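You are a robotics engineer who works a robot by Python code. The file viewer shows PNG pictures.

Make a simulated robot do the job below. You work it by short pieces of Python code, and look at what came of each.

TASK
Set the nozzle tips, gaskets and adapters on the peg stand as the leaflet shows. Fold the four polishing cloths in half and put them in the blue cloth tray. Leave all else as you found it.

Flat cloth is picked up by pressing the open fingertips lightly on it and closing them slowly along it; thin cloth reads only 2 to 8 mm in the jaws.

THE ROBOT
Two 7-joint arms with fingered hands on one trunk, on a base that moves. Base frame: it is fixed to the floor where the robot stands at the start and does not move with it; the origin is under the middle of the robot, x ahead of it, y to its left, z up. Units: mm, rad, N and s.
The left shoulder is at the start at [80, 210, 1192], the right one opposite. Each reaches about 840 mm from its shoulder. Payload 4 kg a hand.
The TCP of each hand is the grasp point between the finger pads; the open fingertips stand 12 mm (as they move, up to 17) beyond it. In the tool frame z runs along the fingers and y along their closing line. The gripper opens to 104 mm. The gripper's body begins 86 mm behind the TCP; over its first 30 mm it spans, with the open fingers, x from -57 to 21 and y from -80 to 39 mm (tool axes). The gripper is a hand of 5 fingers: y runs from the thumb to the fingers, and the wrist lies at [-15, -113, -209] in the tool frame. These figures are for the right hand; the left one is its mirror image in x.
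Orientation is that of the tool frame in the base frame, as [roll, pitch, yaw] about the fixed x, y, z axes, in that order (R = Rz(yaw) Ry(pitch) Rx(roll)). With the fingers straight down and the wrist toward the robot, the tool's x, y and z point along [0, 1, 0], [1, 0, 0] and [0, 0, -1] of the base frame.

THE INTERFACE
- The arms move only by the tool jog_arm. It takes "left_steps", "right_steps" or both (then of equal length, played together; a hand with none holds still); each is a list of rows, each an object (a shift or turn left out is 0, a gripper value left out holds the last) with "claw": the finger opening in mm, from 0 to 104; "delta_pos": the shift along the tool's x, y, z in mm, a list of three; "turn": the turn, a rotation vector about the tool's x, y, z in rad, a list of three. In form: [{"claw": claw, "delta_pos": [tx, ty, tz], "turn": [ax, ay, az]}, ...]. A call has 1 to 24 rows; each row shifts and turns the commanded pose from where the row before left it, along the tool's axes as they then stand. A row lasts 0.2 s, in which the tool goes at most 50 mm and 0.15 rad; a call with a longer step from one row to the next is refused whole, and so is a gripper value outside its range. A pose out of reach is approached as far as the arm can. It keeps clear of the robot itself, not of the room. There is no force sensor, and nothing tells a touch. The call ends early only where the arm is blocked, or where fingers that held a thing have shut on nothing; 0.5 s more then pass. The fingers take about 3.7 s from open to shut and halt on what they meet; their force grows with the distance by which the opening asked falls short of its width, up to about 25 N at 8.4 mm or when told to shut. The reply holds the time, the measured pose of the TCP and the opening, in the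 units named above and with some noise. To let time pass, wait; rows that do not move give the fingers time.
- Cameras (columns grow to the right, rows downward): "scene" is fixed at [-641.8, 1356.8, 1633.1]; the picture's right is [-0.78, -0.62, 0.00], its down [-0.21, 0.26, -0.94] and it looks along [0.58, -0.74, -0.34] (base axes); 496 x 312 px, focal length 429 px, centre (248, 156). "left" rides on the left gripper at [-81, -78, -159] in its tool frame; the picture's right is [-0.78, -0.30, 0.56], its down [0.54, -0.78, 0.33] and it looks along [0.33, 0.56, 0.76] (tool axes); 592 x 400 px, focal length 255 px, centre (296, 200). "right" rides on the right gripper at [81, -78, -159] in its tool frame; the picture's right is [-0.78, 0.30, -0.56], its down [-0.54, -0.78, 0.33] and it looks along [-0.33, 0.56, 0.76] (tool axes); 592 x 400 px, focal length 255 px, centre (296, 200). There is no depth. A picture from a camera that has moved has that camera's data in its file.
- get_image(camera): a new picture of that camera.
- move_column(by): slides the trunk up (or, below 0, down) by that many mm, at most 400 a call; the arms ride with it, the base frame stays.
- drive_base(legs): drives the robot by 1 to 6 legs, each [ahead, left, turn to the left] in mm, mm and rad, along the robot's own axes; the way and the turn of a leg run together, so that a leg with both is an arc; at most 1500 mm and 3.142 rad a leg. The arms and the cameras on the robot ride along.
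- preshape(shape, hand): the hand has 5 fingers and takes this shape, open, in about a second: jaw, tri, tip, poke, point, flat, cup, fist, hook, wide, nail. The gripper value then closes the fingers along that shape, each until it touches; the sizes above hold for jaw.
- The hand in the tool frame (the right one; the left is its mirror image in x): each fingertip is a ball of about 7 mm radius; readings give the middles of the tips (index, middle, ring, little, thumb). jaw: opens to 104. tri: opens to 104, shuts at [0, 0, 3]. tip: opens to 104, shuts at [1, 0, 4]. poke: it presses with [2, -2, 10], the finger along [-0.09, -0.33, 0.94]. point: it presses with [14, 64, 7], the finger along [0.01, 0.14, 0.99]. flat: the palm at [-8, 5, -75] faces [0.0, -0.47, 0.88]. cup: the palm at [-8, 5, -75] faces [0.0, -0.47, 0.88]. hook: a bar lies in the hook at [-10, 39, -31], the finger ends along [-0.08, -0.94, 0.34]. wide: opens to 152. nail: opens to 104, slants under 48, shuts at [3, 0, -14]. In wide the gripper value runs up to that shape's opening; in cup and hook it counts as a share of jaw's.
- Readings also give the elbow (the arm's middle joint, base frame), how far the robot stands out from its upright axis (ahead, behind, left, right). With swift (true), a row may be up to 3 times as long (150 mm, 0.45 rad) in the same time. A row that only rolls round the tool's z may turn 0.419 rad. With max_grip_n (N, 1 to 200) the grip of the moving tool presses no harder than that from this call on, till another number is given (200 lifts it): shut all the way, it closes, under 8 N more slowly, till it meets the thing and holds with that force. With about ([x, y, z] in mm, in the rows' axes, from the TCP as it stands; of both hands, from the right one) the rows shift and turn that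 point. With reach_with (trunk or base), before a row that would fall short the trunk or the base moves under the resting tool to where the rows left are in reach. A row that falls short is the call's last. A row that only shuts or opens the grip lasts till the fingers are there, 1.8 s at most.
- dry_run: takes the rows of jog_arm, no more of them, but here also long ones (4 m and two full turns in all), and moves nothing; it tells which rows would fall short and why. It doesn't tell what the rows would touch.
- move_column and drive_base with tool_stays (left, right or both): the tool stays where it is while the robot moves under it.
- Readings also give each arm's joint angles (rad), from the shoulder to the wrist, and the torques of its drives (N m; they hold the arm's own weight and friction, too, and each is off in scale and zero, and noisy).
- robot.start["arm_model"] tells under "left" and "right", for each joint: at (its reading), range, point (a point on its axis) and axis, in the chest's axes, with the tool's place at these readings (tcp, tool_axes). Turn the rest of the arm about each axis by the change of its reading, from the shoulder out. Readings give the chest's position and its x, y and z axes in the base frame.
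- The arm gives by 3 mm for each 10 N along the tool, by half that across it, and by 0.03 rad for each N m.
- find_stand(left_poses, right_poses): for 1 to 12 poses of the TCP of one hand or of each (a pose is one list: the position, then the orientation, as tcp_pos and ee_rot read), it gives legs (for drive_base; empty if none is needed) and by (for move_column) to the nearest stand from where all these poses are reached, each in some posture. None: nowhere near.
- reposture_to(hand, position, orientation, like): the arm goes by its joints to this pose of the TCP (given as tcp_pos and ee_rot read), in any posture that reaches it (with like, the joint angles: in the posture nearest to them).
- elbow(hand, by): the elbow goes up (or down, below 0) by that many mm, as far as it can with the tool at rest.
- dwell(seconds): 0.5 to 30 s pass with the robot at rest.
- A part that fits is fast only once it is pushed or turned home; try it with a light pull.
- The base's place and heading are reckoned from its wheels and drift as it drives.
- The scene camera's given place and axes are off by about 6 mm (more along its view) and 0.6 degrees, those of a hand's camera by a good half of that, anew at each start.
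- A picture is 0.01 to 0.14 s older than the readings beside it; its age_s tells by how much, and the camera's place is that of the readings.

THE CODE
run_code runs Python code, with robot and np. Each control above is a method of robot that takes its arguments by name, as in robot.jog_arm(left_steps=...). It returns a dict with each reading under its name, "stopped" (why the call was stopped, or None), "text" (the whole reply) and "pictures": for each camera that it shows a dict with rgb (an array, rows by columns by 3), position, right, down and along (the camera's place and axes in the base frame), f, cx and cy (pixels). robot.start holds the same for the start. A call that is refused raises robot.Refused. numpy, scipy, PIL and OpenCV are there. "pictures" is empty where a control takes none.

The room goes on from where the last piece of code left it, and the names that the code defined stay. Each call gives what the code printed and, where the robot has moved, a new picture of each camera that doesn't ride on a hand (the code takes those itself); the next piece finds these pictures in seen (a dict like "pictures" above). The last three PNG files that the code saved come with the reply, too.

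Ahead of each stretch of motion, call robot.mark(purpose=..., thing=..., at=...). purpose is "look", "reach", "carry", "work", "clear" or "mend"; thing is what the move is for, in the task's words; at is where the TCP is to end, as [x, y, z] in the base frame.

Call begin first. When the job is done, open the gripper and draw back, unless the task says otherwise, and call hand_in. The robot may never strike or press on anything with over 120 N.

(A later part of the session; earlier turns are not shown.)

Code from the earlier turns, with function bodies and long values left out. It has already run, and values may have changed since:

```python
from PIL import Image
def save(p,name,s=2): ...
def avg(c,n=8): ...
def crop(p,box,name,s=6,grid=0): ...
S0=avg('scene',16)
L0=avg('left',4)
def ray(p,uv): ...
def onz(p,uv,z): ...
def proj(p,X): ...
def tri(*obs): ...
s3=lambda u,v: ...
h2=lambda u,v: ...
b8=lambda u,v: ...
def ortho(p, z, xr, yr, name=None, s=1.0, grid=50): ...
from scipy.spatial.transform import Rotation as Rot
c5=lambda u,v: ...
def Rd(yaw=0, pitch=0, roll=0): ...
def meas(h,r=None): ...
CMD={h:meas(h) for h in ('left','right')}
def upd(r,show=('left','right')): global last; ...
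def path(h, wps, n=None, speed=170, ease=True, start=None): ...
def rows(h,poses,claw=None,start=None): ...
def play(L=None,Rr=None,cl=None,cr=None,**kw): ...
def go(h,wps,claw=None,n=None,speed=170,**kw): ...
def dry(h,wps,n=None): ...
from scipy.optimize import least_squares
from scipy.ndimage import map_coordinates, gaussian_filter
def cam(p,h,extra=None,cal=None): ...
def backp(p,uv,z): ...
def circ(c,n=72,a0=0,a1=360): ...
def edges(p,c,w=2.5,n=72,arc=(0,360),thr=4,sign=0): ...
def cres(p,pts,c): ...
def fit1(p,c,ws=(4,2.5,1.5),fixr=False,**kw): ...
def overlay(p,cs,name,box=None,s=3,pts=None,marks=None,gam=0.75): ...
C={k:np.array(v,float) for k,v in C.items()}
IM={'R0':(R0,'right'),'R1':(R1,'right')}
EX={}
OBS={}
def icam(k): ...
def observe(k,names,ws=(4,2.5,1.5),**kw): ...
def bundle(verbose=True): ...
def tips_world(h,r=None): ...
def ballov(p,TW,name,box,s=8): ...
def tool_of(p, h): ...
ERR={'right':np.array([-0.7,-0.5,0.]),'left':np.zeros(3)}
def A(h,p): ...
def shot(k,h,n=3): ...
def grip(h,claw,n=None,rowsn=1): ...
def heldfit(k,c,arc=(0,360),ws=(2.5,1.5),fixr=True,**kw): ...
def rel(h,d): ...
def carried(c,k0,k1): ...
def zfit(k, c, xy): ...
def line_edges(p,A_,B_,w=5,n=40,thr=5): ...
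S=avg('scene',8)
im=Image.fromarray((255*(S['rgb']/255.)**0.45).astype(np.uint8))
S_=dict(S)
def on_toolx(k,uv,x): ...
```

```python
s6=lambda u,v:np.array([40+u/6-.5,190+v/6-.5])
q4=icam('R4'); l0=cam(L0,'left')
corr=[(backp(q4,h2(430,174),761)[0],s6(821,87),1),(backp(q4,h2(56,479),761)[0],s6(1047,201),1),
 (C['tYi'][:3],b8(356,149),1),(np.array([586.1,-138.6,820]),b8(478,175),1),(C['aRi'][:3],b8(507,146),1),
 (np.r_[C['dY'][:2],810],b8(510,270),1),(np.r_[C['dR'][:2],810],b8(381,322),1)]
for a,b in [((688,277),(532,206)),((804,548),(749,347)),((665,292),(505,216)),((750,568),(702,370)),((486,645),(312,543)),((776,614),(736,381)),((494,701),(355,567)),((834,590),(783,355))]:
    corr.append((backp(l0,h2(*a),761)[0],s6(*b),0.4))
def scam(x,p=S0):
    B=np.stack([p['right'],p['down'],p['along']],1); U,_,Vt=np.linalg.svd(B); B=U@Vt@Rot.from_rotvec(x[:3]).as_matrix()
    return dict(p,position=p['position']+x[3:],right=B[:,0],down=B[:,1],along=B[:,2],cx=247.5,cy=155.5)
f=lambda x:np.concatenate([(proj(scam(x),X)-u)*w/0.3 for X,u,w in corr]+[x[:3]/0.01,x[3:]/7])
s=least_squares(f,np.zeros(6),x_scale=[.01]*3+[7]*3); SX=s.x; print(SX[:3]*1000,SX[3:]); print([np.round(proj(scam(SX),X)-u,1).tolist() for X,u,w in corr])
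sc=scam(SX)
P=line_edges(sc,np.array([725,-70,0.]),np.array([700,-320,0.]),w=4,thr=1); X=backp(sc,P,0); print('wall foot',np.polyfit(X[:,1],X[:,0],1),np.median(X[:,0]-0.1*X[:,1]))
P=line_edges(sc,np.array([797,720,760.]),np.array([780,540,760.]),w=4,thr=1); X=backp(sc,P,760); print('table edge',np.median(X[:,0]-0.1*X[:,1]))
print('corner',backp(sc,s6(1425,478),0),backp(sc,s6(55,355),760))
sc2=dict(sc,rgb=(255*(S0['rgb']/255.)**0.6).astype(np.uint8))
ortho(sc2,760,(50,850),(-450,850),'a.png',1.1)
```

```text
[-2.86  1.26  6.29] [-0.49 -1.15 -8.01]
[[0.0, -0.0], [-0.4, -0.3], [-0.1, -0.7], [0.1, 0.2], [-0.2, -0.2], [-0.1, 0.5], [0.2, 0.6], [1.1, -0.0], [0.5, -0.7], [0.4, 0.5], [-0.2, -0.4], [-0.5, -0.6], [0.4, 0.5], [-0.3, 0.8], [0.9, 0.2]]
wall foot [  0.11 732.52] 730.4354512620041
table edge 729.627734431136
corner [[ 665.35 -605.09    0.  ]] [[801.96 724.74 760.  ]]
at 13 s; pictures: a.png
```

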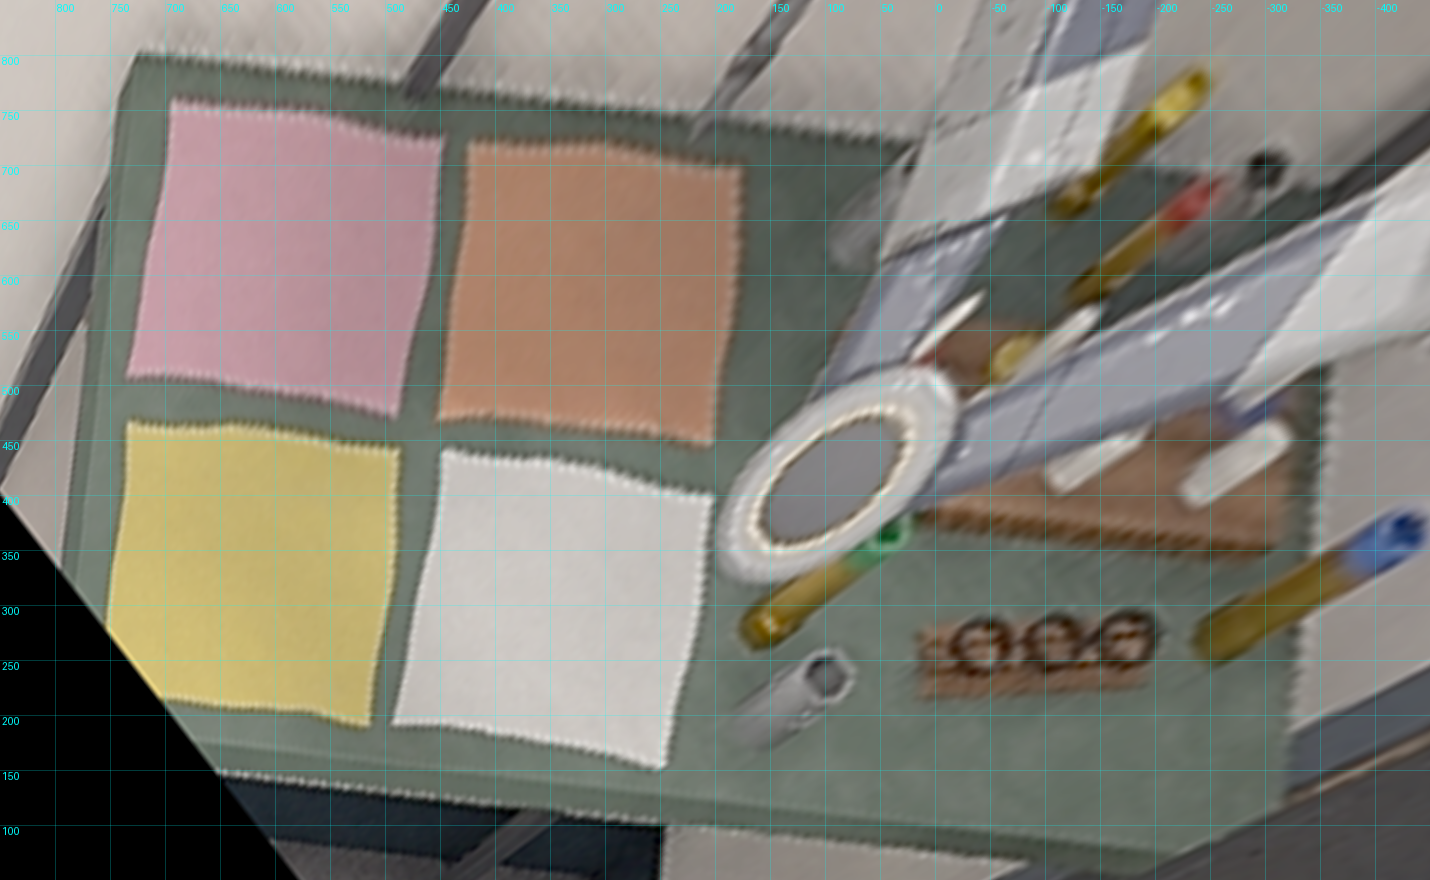

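```python
def release(h,claw,unload=0):
    st=[]
    if unload:
        q=(CMD[h][0]+[0,0,unload],CMD[h][1]); st=rows(h,[q],claw); CMD[h]=q
    r=robot.jog_arm(**{h+'_steps':st+[{'claw':float(claw)}]}); upd(r,[h]); return r
robot.mark(purpose='clear',thing='red nozzle tip',at=[506,45,862])
release('right',44,4)
RY=Rd(0,12); gy=np.array([C['tYi'][0],C['tYi'][1],820.3])-RY@np.array([0,1,3.7])
robot.mark(purpose='reach',thing='yellow nozzle tip',at=gy.round().tolist())
r=go('right',[((506.5,44,858),Rd()),((545,0,868),Rd(0,4)),((630,-100,862),RY),(A('right',gy+[-4,0,28]),RY)],claw=46)
p=shot('R7','right'); q=icam('R7')
cs,P=observe('R7',['tYi','dY','aLi','aLo'],ws=(3,1.5)); bundle()
overlay(icam('R7'),cs,'a.png',None,2,P)
```

```text
right tcp [505.   45.  832.9] err [-1.5 -0.1  0.2] roterr(mrad) [-3.  0.  3.] grip 28.1 elbow [291.0, -248.0, 981.0]
t 13.9 stopped None chest [2.9, 1.6, 1192.3]
right tcp [ 662.7 -119.3  852.7] err [-1.02 -0.3   1.29] roterr(mrad) [-2.  2.  5.] grip 46.7 elbow [280.0, -331.0, 1002.0]
t 16.3 stopped None chest [3.3, 0.9, 1191.7]
R7 tYi [ 668.4  -119.68  827.77    9.24] 72 0.1
R7 dY [494.71 -54.61 777.58  26.56] 0 9
R7 aLi [635.88  67.46 799.94  18.3 ] 21 0.13
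R7 aLo [635.63  67.7  799.94  23.46] 25 0.19
right cal mrad [ 1.19 -3.13  8.55] mm [0.62 2.42 0.2 ]
left cal mrad [-0.  0.  0.] mm [ 0. -0.  0.]
R1 [ 0.82 -0.38  0.07] [0.14 0.14 0.23]
R2 [ 0.52  0.17 -0.02] [0.18 0.03 0.07]
R4 [-0.05  0.97  0.22] [-0.17 -0.14 -0.18]
R7 [ 1.05 -0.5   0.04] [ 0.06 -0.08  0.  ]
aLi [636.02  67.88 799.81  18.64]
aLo [635.99  67.92 799.81  23.59]
aRi [ 636.76 -228.16  799.81   18.32]
dB [ 472.22 -253.49  777.41   31.74]
dG [ 483.47 -154.03  777.45   28.85]
dR [506.11  44.79 777.46  23.55]
dY [494.83 -54.69 777.41  26.56]
tRi [ 586.23 -138.72  819.8     6.13]
tYi [ 668.64 -119.59  827.67    9.17]
worst [(np.float64(0.22), ('R0', 'dG')), (np.float64(0.22), ('R4', 'dY')), (np.float64(0.23), ('R0', 'tRi')), (np.float64(0.24), ('R0', 'dR'))]
at 16 s; pictures: scene, a.png
```

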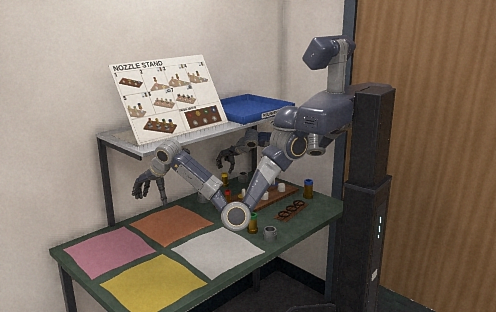

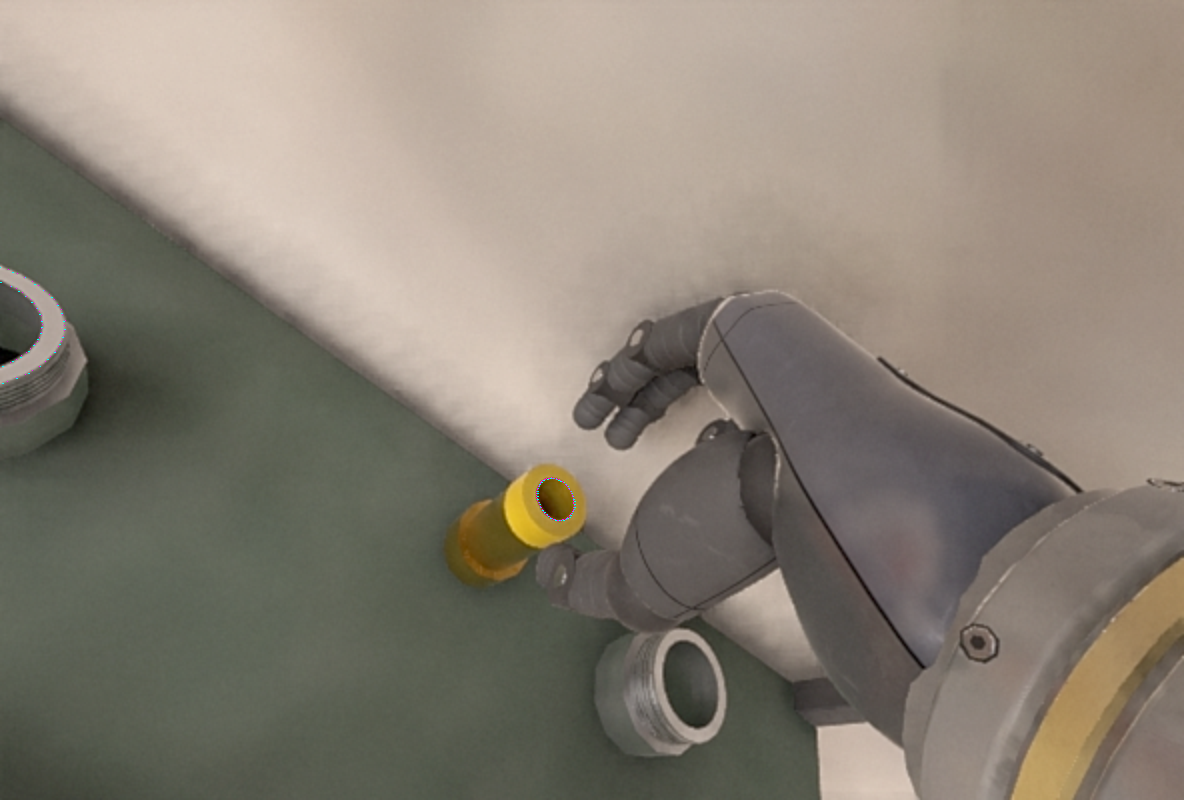

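```python
cs,P=observe('R7',['aRi'],ws=(3,1.5)); bundle(False)
ERR['right']=np.array([-1.1,-0.35,1.1])
gy=np.array([C['tYi'][0],C['tYi'][1],820.0])-RY@np.array([0,1,3.7]); print(gy,C['aRi'])
r=go('right',[(A('right',gy+[0,0,16]),RY),(A('right',gy),RY)],claw=44,n=4)
r=grip('right',0,12)
p=shot('R8','right'); q=icam('R8')
t8=heldfit('R8',C['tYi'])[0]; print(t8-C['tYi'],fit1(q,C['aRi'])[0]-C['aRi'])
b8_,Pb,e=heldfit('R8',[t8[0],t8[1],760,19.8],arc=(40,200)); print(b8_,e)
overlay(q,[t8,b8_],'a.png',(200,160,370,330),6,Pb)
```

```text
R7 aRi [ 636.84 -227.93  799.81   18.54] 72 0.1
[ 666.95 -119.63  823.41] [ 636.99 -228.19  799.61   18.51]
right tcp [ 667.4 -119.4  823.2] err [-0.65 -0.12  0.89] roterr(mrad) [-2. -0.  5.] grip 43.8 elbow [277.0, -325.0, 997.0]
t 17.4 stopped None chest [3.2, 0.9, 1191.7]
right tcp [ 666.8 -119.8  823.1] err [-1.25 -0.52  0.79] roterr(mrad) [-2.  2.  5.] grip 26.4 elbow [277.0, -326.0, 996.0]
t 19.1 stopped None chest [3.2, 0.9, 1191.7]
[[9.1, 19.2, 4.0], [-8.7, 18.5, 3.2], [-24.8, -7.0, -59.8], [-35.9, -8.3, -65.6], [0.1, -22.8, 2.9]]
[-0.56 -0.32  0.    0.  ] [ 0.07 -0.39  0.    0.09]
[ 669.96 -120.73  760.     19.8 ] 0.306565554554633
at 19 s; pictures: scene, a.png
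```

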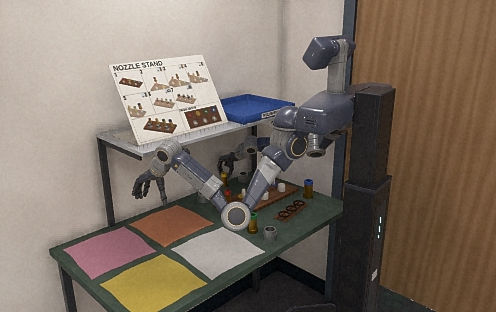

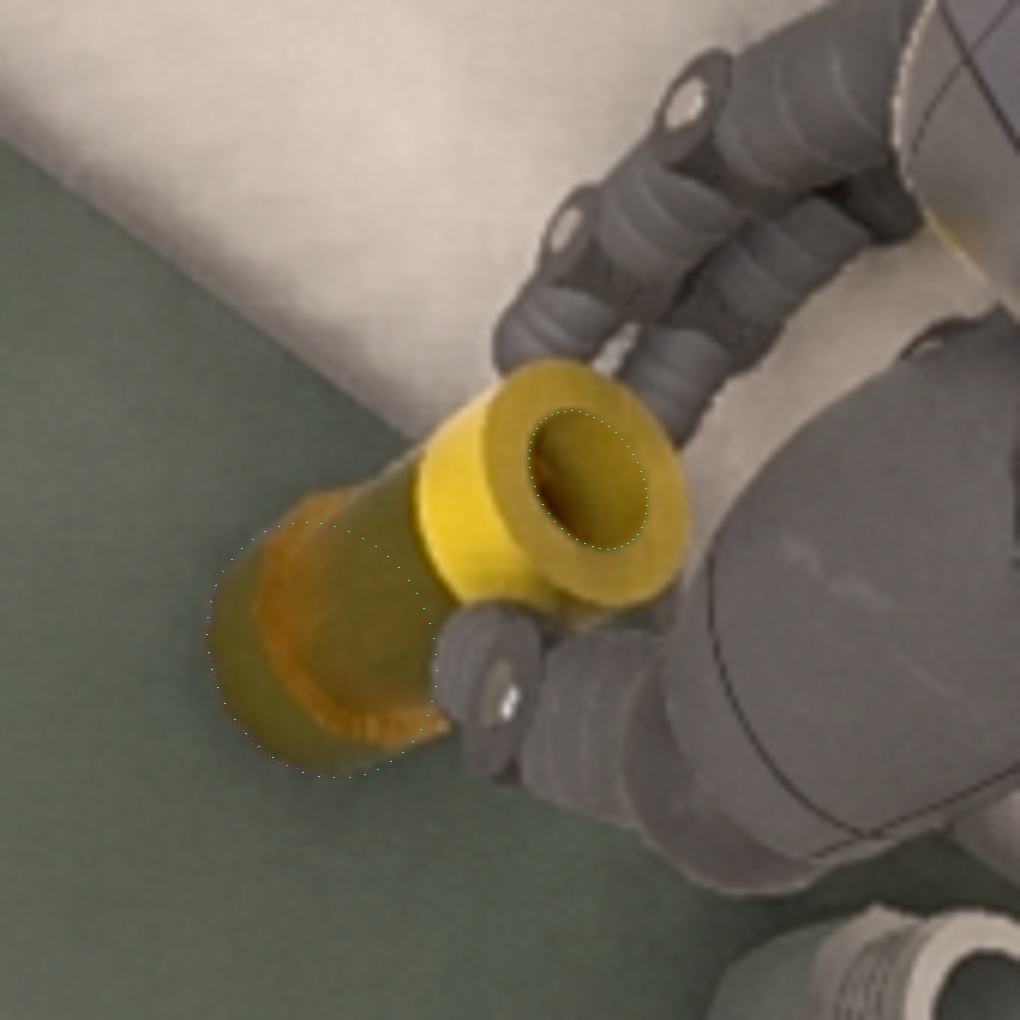

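```python
b7=heldfit('R7',[*C['tYi'][:2],760,19.8],arc=(60,220))[0]; b8v=heldfit('R8',[*C['tYi'][:2],760,19.8],arc=(60,220))[0]
biasY=b7[:2]-C['tYi'][:2]; print(b7,b8v,biasY)
off=t8[:2]-tool_of(IM['R8'][0],'right')[0][:2]
tg=np.r_[C['dY'][:2]-off,882]
robot.mark(purpose='carry',thing='yellow nozzle tip',at=[*tg[:2].round(),841])
ERR['right']=np.array([-1.3,-0.45,0.7])
r=go('right',[((664,-118,848),RY),((600,-95,880),RY),((520,-63,888),RY),(A('right',tg),RY)],speed=150)
p=shot('R9','right')
cs,P=observe('R9',['dY','dG','aLi','aLo'],ws=(2.5,1.5)); bundle(False)
pr=carried(t8,'R8','R9'); t9=heldfit('R9',pr)[0]; pb=carried(b8v,'R8','R9'); b9,Pb,e=heldfit('R9',pb,arc=(60,220),ws=(4,2.5,1.5))
print('top',pr,t9,'bottom',pb,b9,e,'true bottom',b9[:2]-biasY,'peg',C['dY'])
overlay(icam('R9'),[t9,b9]+cs,'a.png',(100,100,400,400),4,Pb)
```

```text
[ 669.15 -120.06  760.     19.8 ] [ 669.94 -120.73  760.     19.8 ] [ 0.45 -0.43]
right tcp [493.3 -54.3 882.1] err [-1.48 -0.09  0.8 ] roterr(mrad) [-2. -0.  5.] grip 25.2 elbow [224.0, -328.0, 955.0]
t 21.3 stopped None chest [2.8, 1.1, 1191.4]
R9 dY [495.   -54.56 777.28  26.69] 56 0.15
R9 dG [ 483.75 -154.19  777.32   28.95] 59 0.21
R9 aLi [636.2   68.44 799.64  18.47] 72 0.1
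R9 aLo [636.38  68.45 799.64  23.74] 63 0.16
top [494.53 -54.31 886.67   9.17] [493.14 -53.98 886.67   9.17] bottom [496.37 -55.08 819.06  19.8 ] [496.33 -55.38 819.06  19.8 ] 0.33016649312628826 true bottom [495.88 -54.96] peg [494.6  -54.5  777.55  26.57]
at 21 s; pictures: scene, a.png
```

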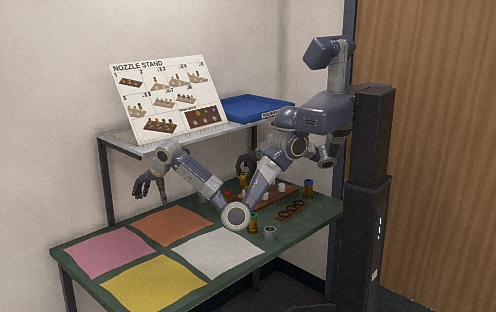

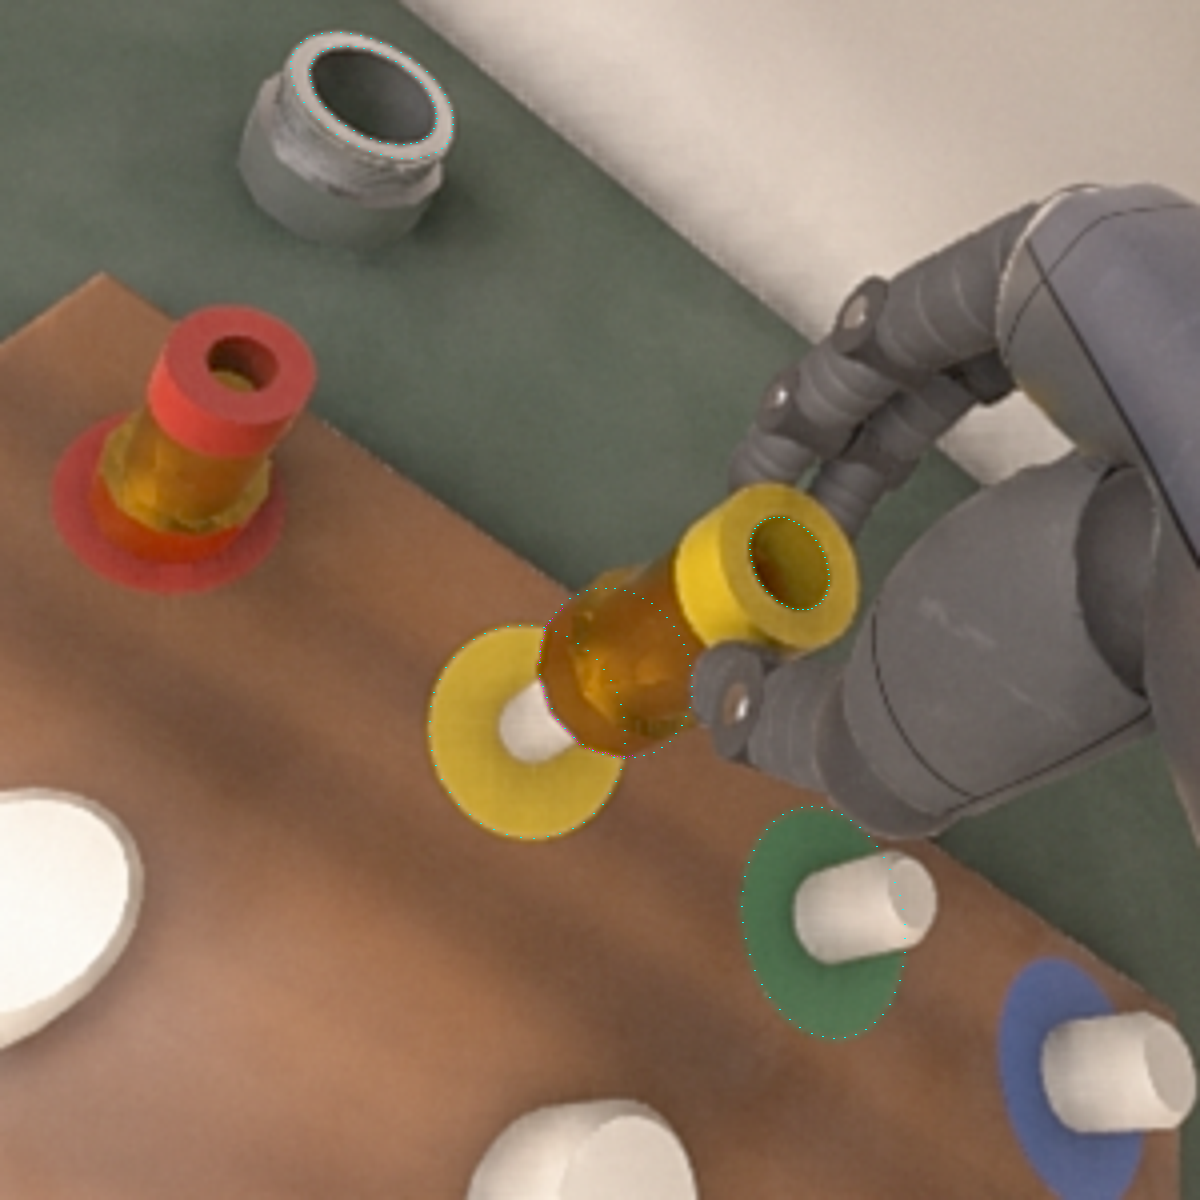

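```python
def align(h,top,bot,xy,z,full=1.0):
    top=np.array(top[:3]);bot=np.array(bot[:3]); a=(top-bot)/np.linalg.norm(top-bot); w=np.cross(a,[0,0,1.])*full
    Q=Rot.from_rotvec(w).as_matrix(); p,R=CMD[h]; pm=meas(h)[0]; e=pm-p
    return (np.r_[xy,z]+Q@(pm-bot)-e, Q@R)
bot=np.r_[b9[:2]-biasY,b9[2]]
w1=align('right',t9,bot,C['dY'][:2],815); w2=align('right',t9,bot,C['dY'][:2],797); print(w1[0],w2[0])
r=go('right',[w1,w2],n=6)
p=shot('R10','right')
pr=carried(t9,'R9','R10'); pb=carried(b9,'R9','R10'); t10=heldfit('R10',pr)[0]; b10=heldfit('R10',pb,arc=(60,220))[0]; print(pr,t10,pb,b10,fit1(icam('R10'),C['dY'])[0])
overlay(icam('R10'),[pr,pb,C['dY']],'a.png',(200,190,340,330),7)
```

```text
[496.05 -54.66 877.29] [496.05 -54.66 859.29]
right tcp [494.9 -54.3 860.2] err [-1.15  0.36  0.91] roterr(mrad) [-0. -6.  4.] grip 25.2 elbow [215.0, -326.0, 949.0]
t 22.8 stopped None chest [2.8, 1.0, 1191.5]
[494.95 -54.16 864.77   9.17] [495.28 -54.12 864.77   9.17] [495.76 -54.56 797.07  19.8 ] [496.11 -54.61 797.07  19.8 ] [494.68 -54.52 777.55  26.74]
at 23 s; pictures: scene, a.png
```

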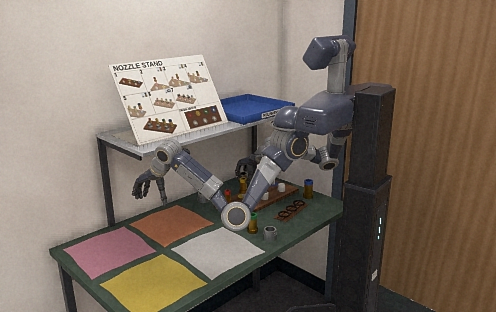

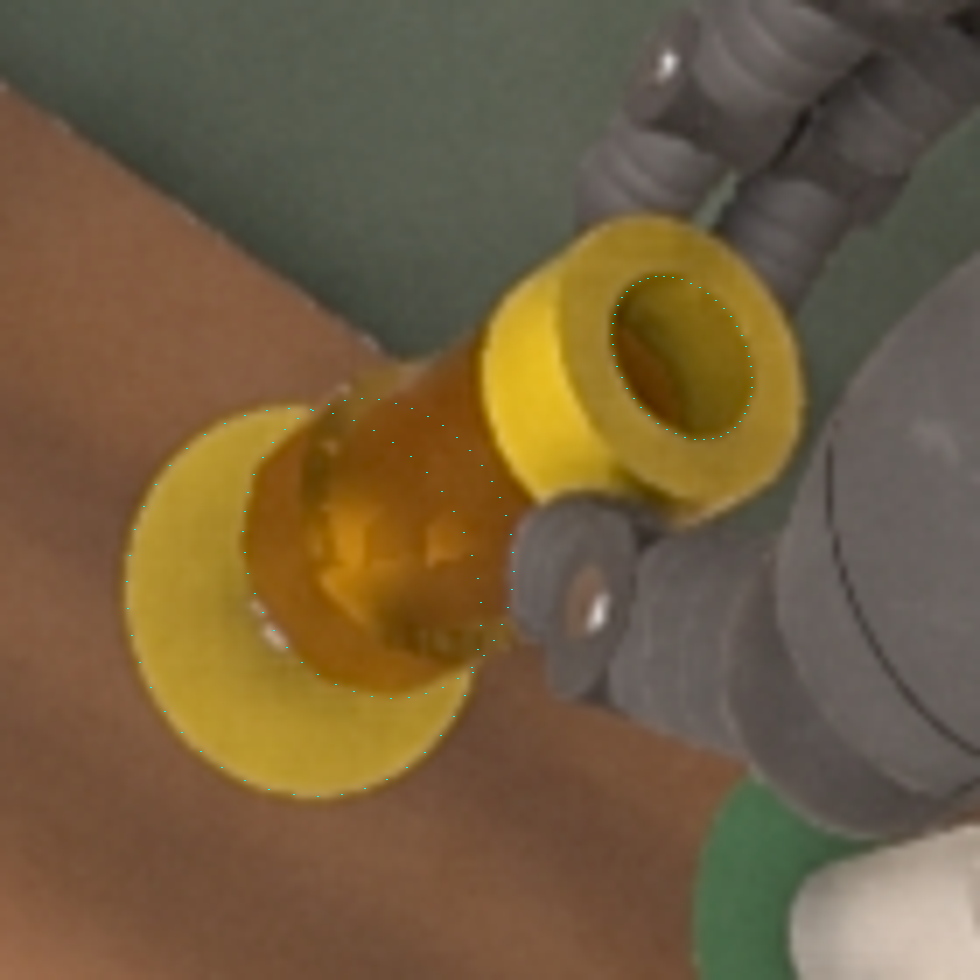

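```python
r=go('right',[(rel('right',(-0.3,0,-20.8)),None)],n=5)
p=shot('R11','right',2); pr=carried(t10,'R10','R11'); print('top over peg',zfit('R11',pr,C['dY'][:2]+[0.3,0]))
def release(h,claw,unload=0):
    st=[]
    if unload:
        q=(CMD[h][0]+[0,0,unload],CMD[h][1]); st=rows(h,[q],None); CMD[h]=q
    r=robot.jog_arm(**{h+'_steps':st+[{'claw':float(claw)}]}); upd(r,[h]); return r
robot.mark(purpose='clear',thing='yellow nozzle tip',at=[495,-55,875])
release('right',52)
sc=scam(SX)
print('green',backp(sc,b8(590,472),836),backp(sc,b8(581,610),760))
print('blue',backp(sc,b8(1029,204),844),backp(sc,b8(1025,335),760))
print('adN',backp(sc,b8(720,592),800),backp(sc,b8(720,672),760))
for z in (770,775,780): print('gaskets',z,backp(sc,np.array([b8(832,473),b8(893,428),b8(953,385)]),z).round(0).tolist())
for yaw in (20,35,50):
    print(yaw); dry('right',[((490,-52,885),Rd()),((275,155,870),Rd(yaw)),((275,155,830),Rd(yaw))],n=20)
```

```text
right tcp [494.9 -54.9 840.4] err [-0.85 -0.24  1.91] roterr(mrad) [-0. -8.  4.] grip 25.2 elbow [205.0, -328.0, 945.0]
t 24.1 stopped None chest [2.6, 1.2, 1191.9]
top over peg [494.96 -54.41 845.82]
right tcp [494.8 -54.7 839.5] err [-0.95 -0.04  1.01] roterr(mrad) [-0. -6.  4.] grip 51.9 elbow [205.0, -328.0, 945.0]
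t 25.7 stopped None chest [2.6, 1.1, 1191.9]
green [[278.43 151.92 836.  ]] [[280.68 156.53 760.  ]]
blue [[ 269.61 -255.37  844.  ]] [[ 269.17 -256.98  760.  ]]
adN [[195.37 157.48 800.  ]] [[191.05 162.76 760.  ]]
gaskets 770 [[252.0, -27.0, 770.0], [255.0, -91.0, 770.0], [257.0, -157.0, 770.0]]
gaskets 775 [[247.0, -18.0, 775.0], [250.0, -83.0, 775.0], [252.0, -148.0, 775.0]]
gaskets 780 [[242.0, -10.0, 780.0], [245.0, -74.0, 780.0], [247.0, -139.0, 780.0]]
20
every row is in reach
right fingertips at the last pose, as now bent (base frame): [[302.0, 175.0, 826.0], [308.0, 159.0, 826.0], [276.0, 129.0, 885.0], [279.0, 117.0, 893.0], [242.0, 143.0, 827.0]]
35
every row is in reach
right fingertips at the last pose, as now bent (base frame): [[296.0, 181.0, 826.0], [306.0, 167.0, 826.0], [282.0, 130.0, 885.0], [289.0, 120.0, 893.0], [246.0, 135.0, 827.0]]
50
every row is in reach
right fingertips at the last pose, as now bent (base frame): [[288.0, 186.0, 826.0], [301.0, 175.0, 826.0], [289.0, 133.0, 885.0], [297.0, 125.0, 893.0], [252.0, 129.0, 827.0]]
at 26 s; pictures: scene
```

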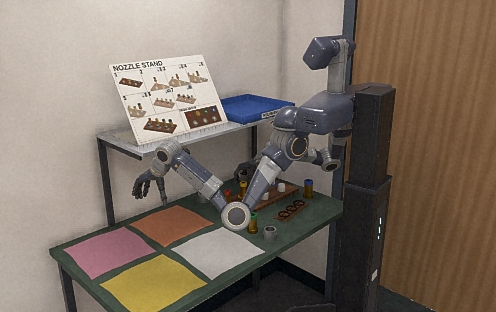

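```python
RG=Rd(30)
robot.mark(purpose='reach',thing='green nozzle tip',at=[279,154,832])
r=go('right',[(rel('right',(-2,1,32)),None),((450,-10,886),Rd(6,6)),((320,120,882),Rd(26,1)),((279,154,872),RG)],claw=60,speed=190)
p=shot('R12','right'); print(r['right_joint angles'])
save(p,'a.png',2)
```

```text
right tcp [277.5 154.  872.9] err [-1.5  0.   0.9] roterr(mrad) [-3. -2. -0.] grip 58.6 elbow [276.0, -179.0, 966.0]
t 28.1 stopped None chest [2.3, 2.1, 1192.1]
[-0.258, 0.733, -1.351, 1.848, 0.133, -1.714, 1.173]
at 28 s; pictures: scene, a.png
```

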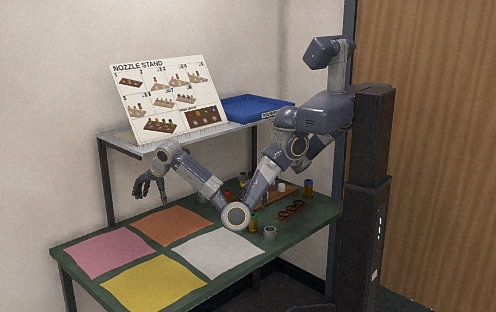

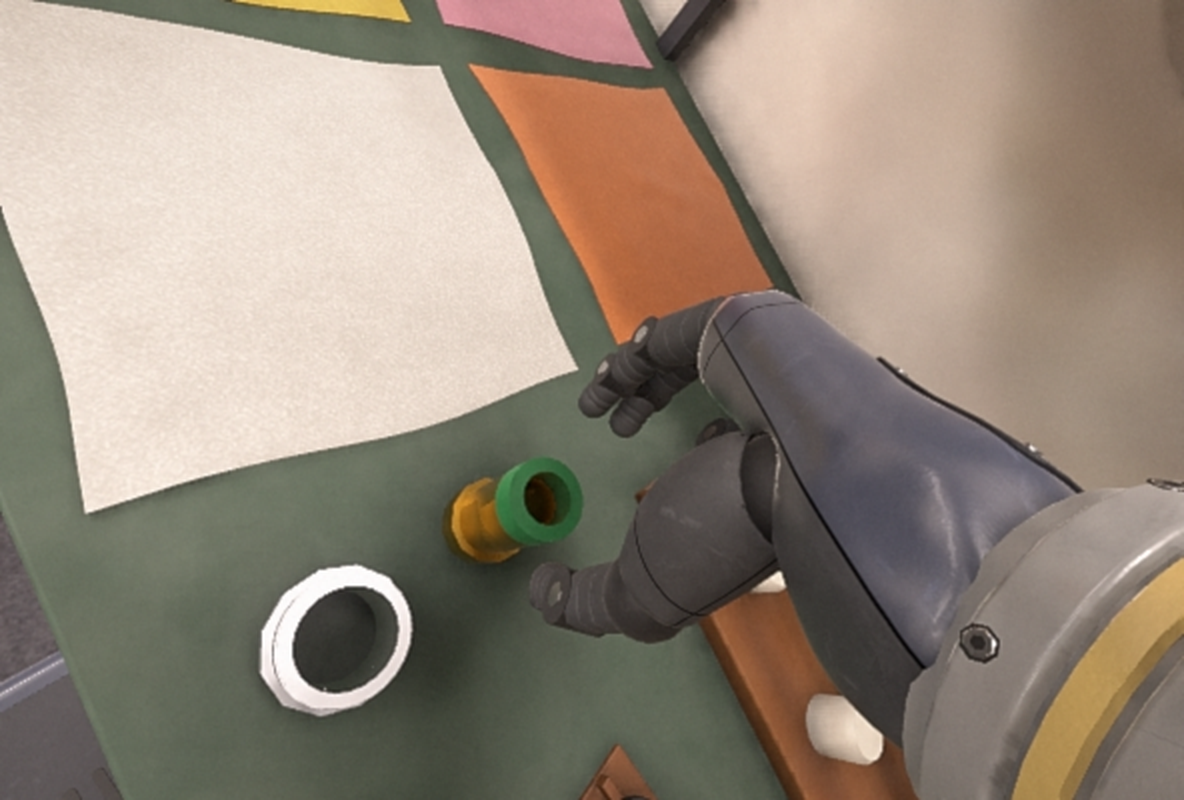

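```python
q=icam('R12')
for z in (832,836,840):
    c=np.r_[backp(q,h2(547,498),z)[0],11.4]; ci,P,e=fit1(q,c,(3,1.5)); co,P2,e2=fit1(q,np.r_[ci[:3],18.6],(2,1.2),arc=(200,400))
    print(z,ci,e,co,e2)
ci=fit1(q,np.r_[backp(q,h2(547,498),836)[0],11.4],(3,1.5))[0]
bb,Pb,e=heldfit('R12',[ci[0],ci[1],760,22.2],arc=(90,230),ws=(3,1.5)); print('foot',bb,e)
an=fit1(q,np.r_[backp(q,h2(346,638),799.6)[0],18.5],(4,2,1.5))[0]; print('adapter',an)
overlay(q,[ci,np.r_[ci[:3],18.6],bb,an],'a.png',(110,200,340,370),5,Pb)
```

```text
832 [284.06 154.22 832.    11.9 ] 0.13777569848981366 [283.82 154.42 832.    18.83] 0.14919589611007972
836 [281.71 154.81 836.    11.66] 0.1359874177590099 [281.46 155.   836.    18.45] 0.15266004754967324
840 [279.36 155.39 840.    11.42] 0.1332360308346037 [279.12 155.59 840.    18.07] 0.1520923956073881
foot [282.55 154.57 760.    22.2 ] 0.26907161313112016
adapter [196.74 153.55 799.6   18.56]
at 28 s; pictures: a.png
```

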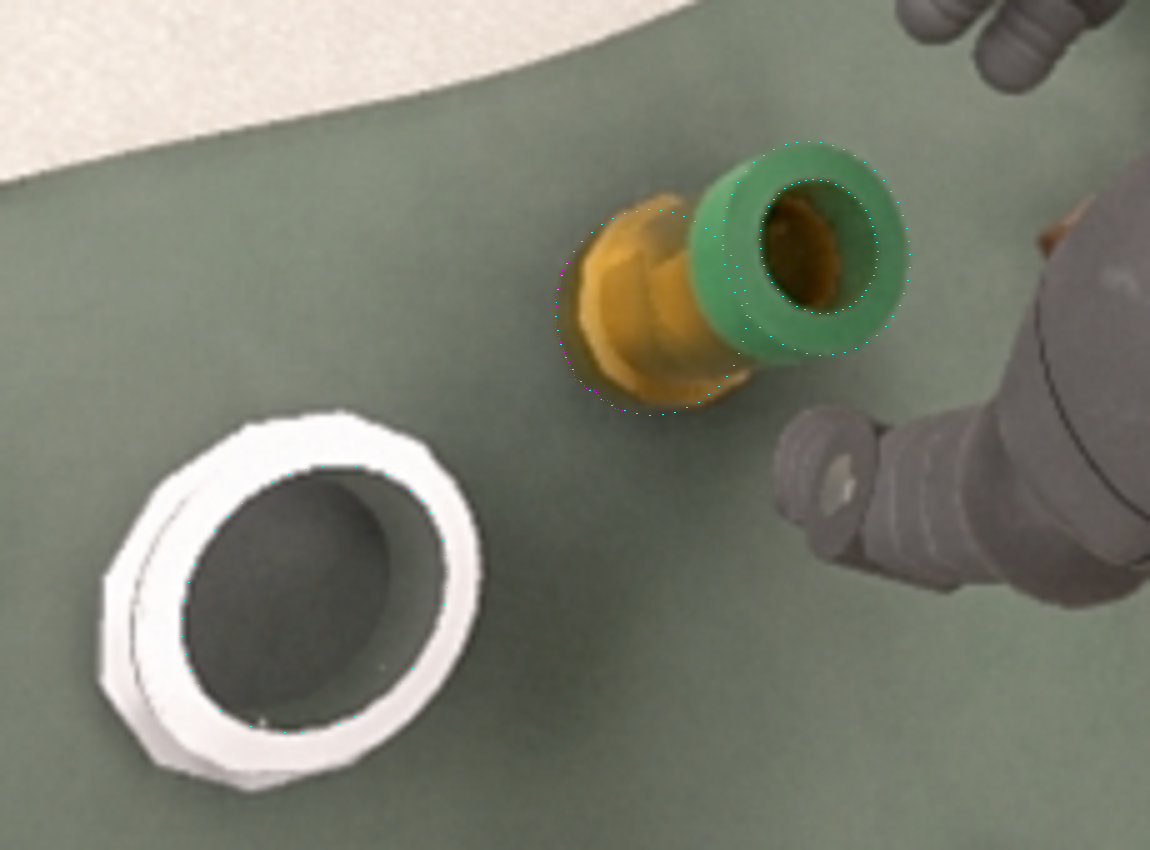

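```python
C['tGi']=fit1(q,np.r_[ci[:2],835.6,11.6],(2,1.5))[0]; C['aNi']=an
ERR['right']=np.array([-1.4,0,0.7])
def gpos(c,z,R): return np.r_[c[:2],z]-R@np.array([0,1.2,3.7])
g=gpos(C['tGi'],828.5,RG)
r=go('right',[(A('right',g+[0,0,20]),RG),(A('right',g),RG)],claw=50,n=5)
r=grip('right',0,14)
p=shot('R13','right'); q=icam('R13')
t13=heldfit('R13',C['tGi'])[0]; b13=heldfit('R13',bb,arc=(90,230))[0]; print(t13-C['tGi'],b13-bb,fit1(q,an)[0]-an)
biasG=bb[:2]-C['tGi'][:2]
overlay(q,[t13,b13],'a.png',(200,160,370,330),6)
```

```text
right tcp [281.2 154.2 832.5] err [-1.11  0.05  1.  ] roterr(mrad) [-2. -1.  2.] grip 48.1 elbow [264.0, -195.0, 955.0]
t 29.4 stopped None chest [2.4, 1.9, 1192.3]
right tcp [280.6 154.1 832.4] err [-1.71 -0.05  0.9 ] roterr(mrad) [-2. -1. -0.] grip 29.6 elbow [264.0, -194.0, 955.0]
t 31.1 stopped None chest [2.3, 1.9, 1192.3]
[[8.0, 21.1, 4.6], [-8.9, 22.6, 3.1], [-25.2, -7.2, -61.2], [-35.4, -6.7, -67.2], [-0.1, -22.9, 2.4]]
[-0.54 -0.37  0.    0.  ] [-0.49 -0.48  0.    0.  ] [-0.25  0.05  0.    0.06]
at 31 s; pictures: scene, a.png
```

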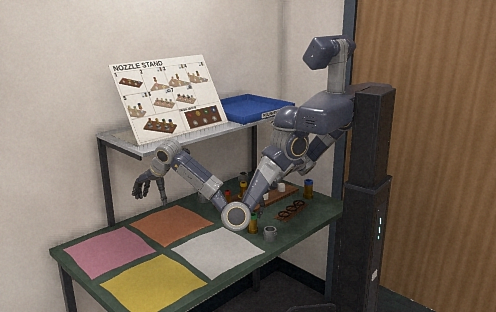

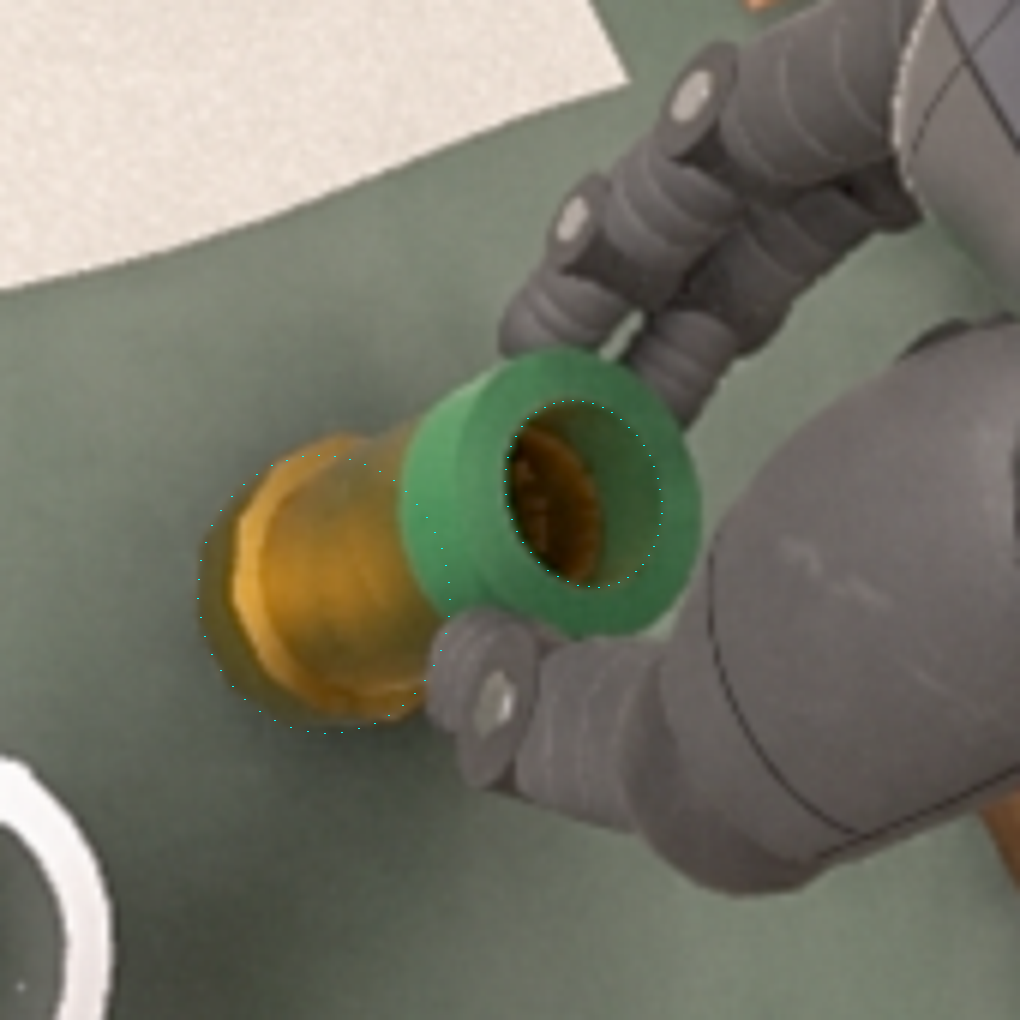

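```python
def in_tool(c,k):
    a,Ra=tool_of(IM[k][0],IM[k][1]); return Ra.T@(np.array(c[:3])-a)
def over(bt,xy,z,R): return np.r_[xy,z]-R@bt
bt=in_tool(np.r_[b13[:2]-biasG,760],'R13'); R_=Rd(0); tg=over(bt,C['dG'][:2],819,R_); print(bt,tg,backp(scam(SX),np.array([142,152.7]),1160))
robot.mark(purpose='carry',thing='green nozzle tip',at=[*tg[:2].round(),850])
ERR['right']=np.array([-1.3,-0.3,0.7])
r=go('right',[((284,150,868),RG),((335,55,899),Rd(22)),((425,-115,899),Rd(5)),(A('right',tg),R_)],speed=170)
p=shot('R14','right')
cs,P=observe('R14',['dG','dB','aLi','aLo'],ws=(2.5,1.5)); bundle(False)
pr=carried(t13,'R13','R14'); t14=heldfit('R14',pr)[0]; pb=carried(b13,'R13','R14'); b14,Pb,e=heldfit('R14',pb,arc=(60,200),ws=(4,2.5,1.5))
bg=Rot.from_euler('z',-30,degrees=True).as_matrix()[:2,:2]@biasG
print('top',pr,t14,'bottom',pb,b14,e,'true bottom',b14[:2]-bg,'peg',C['dG'])
overlay(icam('R14'),[t14,b14]+cs,'a.png',(0,0,420,400),3,Pb)
```

```text
[-0.74  0.84 72.48] [ 482.37 -153.15  891.48] [[ 449.09  528.39 1160.  ]]
right tcp [354.7   8.5 899.9] err [-128.97  161.35    9.12] roterr(mrad) [  6.  -3. 312.] grip 12.5 elbow [240.0, -299.0, 952.9]
t 32.9 stopped stopped in row 7 (right hand): the held thing left the tool; the commanded pose is now the measured one chest [2.4, 0.5, 1191.2]
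time_s: 32.9
left_tcp_pos: [476.3, 475.8, 968.7]
left_ee_rot: [-3.14, 0.002, 1.571]
left_grip_width: 103.5
left_shape: jaw
left_fingertips: [[-6.0, 58.0, 2.8], [10.9, 59.4, 3.8], [27.7, 59.6, -0.2], [43.2, 56.8, -18.7], [0.0, -59.2, 2.7]]
left_joint angles: [1.218, 0.862, -0.635, 1.566, 0.827, -1.611, -0.293]
left_joint torques: [1.01, 11.36, 3.54, 4.06, 0.12, 1.07, -0.08]
left_elbow: [144.0, 418.0, 984.0]
right_tcp_pos: [354.7, 8.5, 899.9]
right_ee_rot: [3.138, -0.005, 1.883]
right_grip_width: 12.5
right_shape: tri
right_fingertips: [[8.8, 12.6, 4.4], [-8.2, 12.3, 4.1], [-24.2, -6.8, -56.4], [-35.6, -9.5, -61.7], [-0.4, -13.0, 3.0]]
right_joint angles: [0.396, 0.658, -1.473, 2.145, 0.164, -1.744, 0.965]
right_joint torques: [-0.66, 4.36, 2.89, 2.26, -1.07, 0.31, 0.06]
right_elbow: [240.0, -299.0, 952.9]
right joints allow a turn about the tool's z of: [0.349, -4.189]
trunk travel left (down, up): [-566.0, 274.0]
robot x, y, heading: [2.1, 0.3, 0.003]
stands out: [550.0, 270.0, 540.0, 370.0]
chest position: [2.4, 0.5, 1191.2]
chest axes: [[1.0, 0.0, -0.002], [0.0, 1.0, -0.0004], [0.002, 0.0004, 1.0]]
stopped in row 7 (right hand): the held thing left the tool; the commanded pose is now the measured one
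R14 dG [ 485.42 -152.51  777.59   30.37] 38 0.3
R14 dB [ 472.25 -252.74  777.54   31.66] 52 0.17
R14 aLi [636.81  68.57 799.9   18.23] 69 0.12
R14 aLo [639.05  66.13 799.92  20.84] 52 0.32
top [356.01   9.2  902.7   11.69] [355.73   9.15 902.7   11.69] bottom [356.81   9.05 827.1   22.2 ] [354.57   7.12 827.1   22.2 ] 0.27094252390639095 true bottom [354.14   7.58] peg [ 481.69 -152.06  779.72   28.89]
at 33 s; pictures: scene, a.png
```

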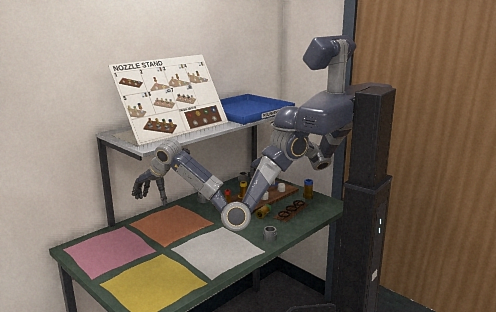

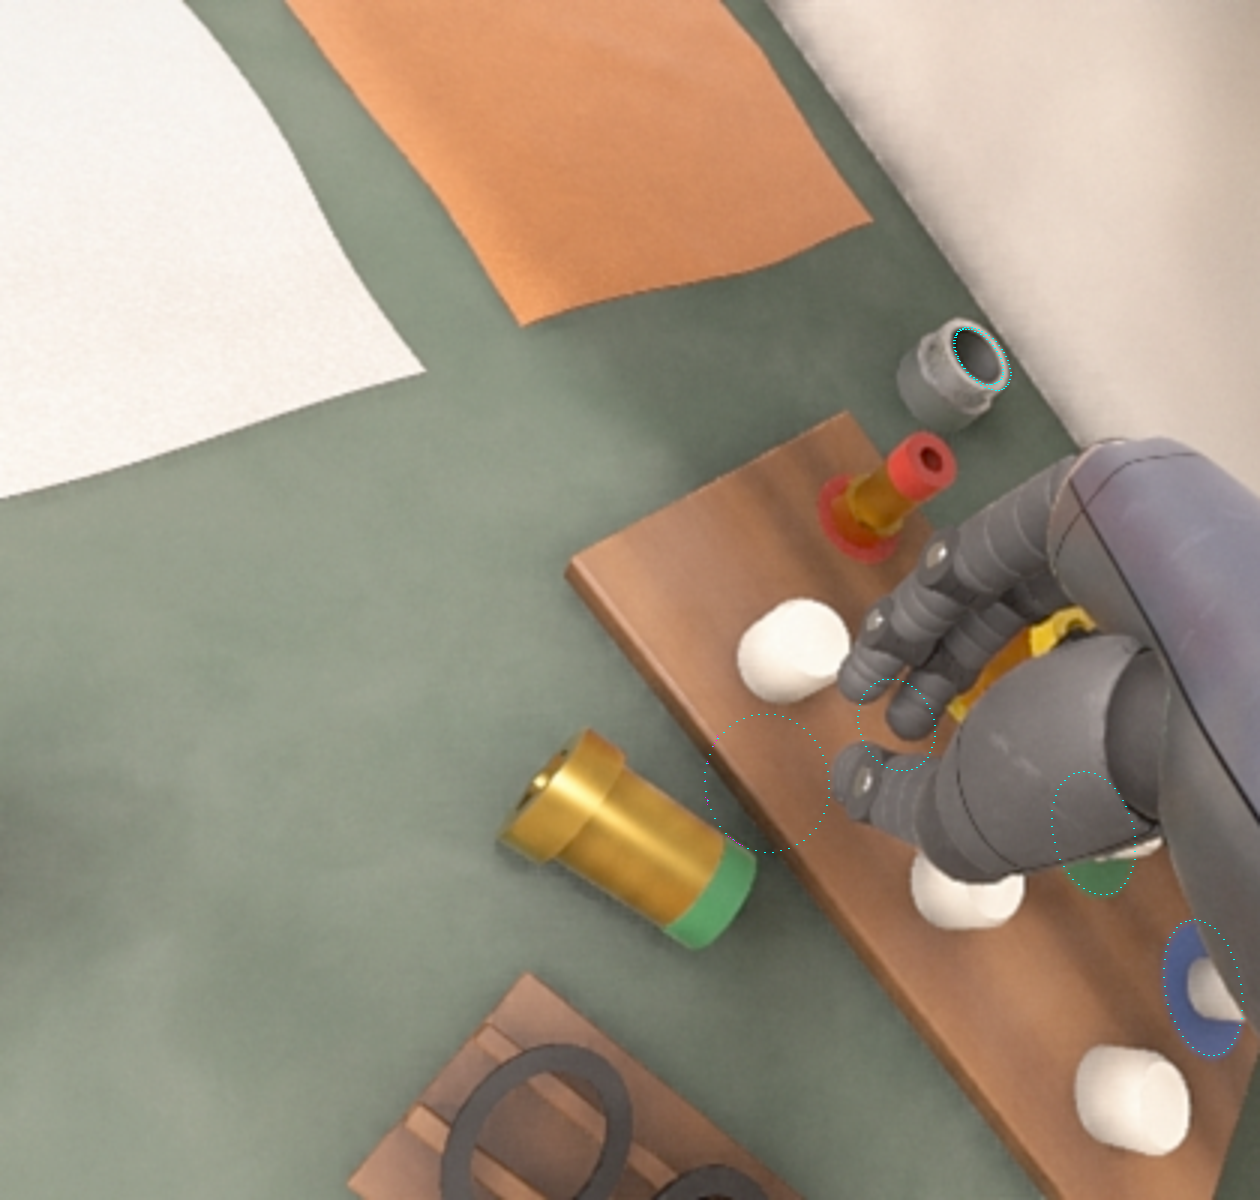

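```python
CMD['right']=meas('right')
for k in [('R14','dG'),('R14','aLo')]: OBS.pop(k,None)
C['dG']=np.array([483.5,-154,777.5,28.85])
bundle()
time_=robot.get_image(camera='right')['pictures']['right']
p=shot('R14b','right'); print('moved?',np.abs(p['rgb'].astype(int)-IM['R14'][0]['rgb']).mean()); EX['R14b']=EX['R14']
q=icam('R14b')
ortho(q,780,(220,440),(-100,140),'a.png',4.5,20)
S=avg('scene',6); crop(S,(225,180,325,245),'b.png',12,10)
```

```text
right cal mrad [ 0.4  -2.8   9.14] mm [ 0.43  2.3  -0.45]
left cal mrad [ 0.  0. -0.] mm [-0.  0. -0.]
R2 [ 0.48  0.36 -0.06] [0.15 0.11 0.15]
R4 [0.07 0.8  0.34] [-0.12 -0.02 -0.13]
R7 [ 0.95 -0.51  0.04] [ 0.07 -0.08  0.15]
R9 [ 0.4 -0.5 -0.6] [ 0.22 -0.27 -0.33]
aLi [635.73  68.23 800.23  18.61]
aLo [635.7   68.27 800.25  23.59]
aRi [ 636.27 -227.76  800.19   18.5 ]
dB [ 471.62 -253.02  777.87   31.71]
dG [ 482.95 -153.56  777.93   28.87]
dR [505.76  45.26 777.93  23.55]
dY [494.4  -54.21 777.88  26.57]
tRi [ 585.74 -138.34  820.27    6.13]
tYi [ 668.11 -119.26  828.17    9.17]
worst [(np.float64(0.22), ('R4', 'dY')), (np.float64(0.23), ('R0', 'tRi')), (np.float64(0.23), ('R14', 'aLi')), (np.float64(0.24), ('R0', 'dR'))]
moved? 1.8392454954954955
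at 33 s; pictures: a.png, b.png
```

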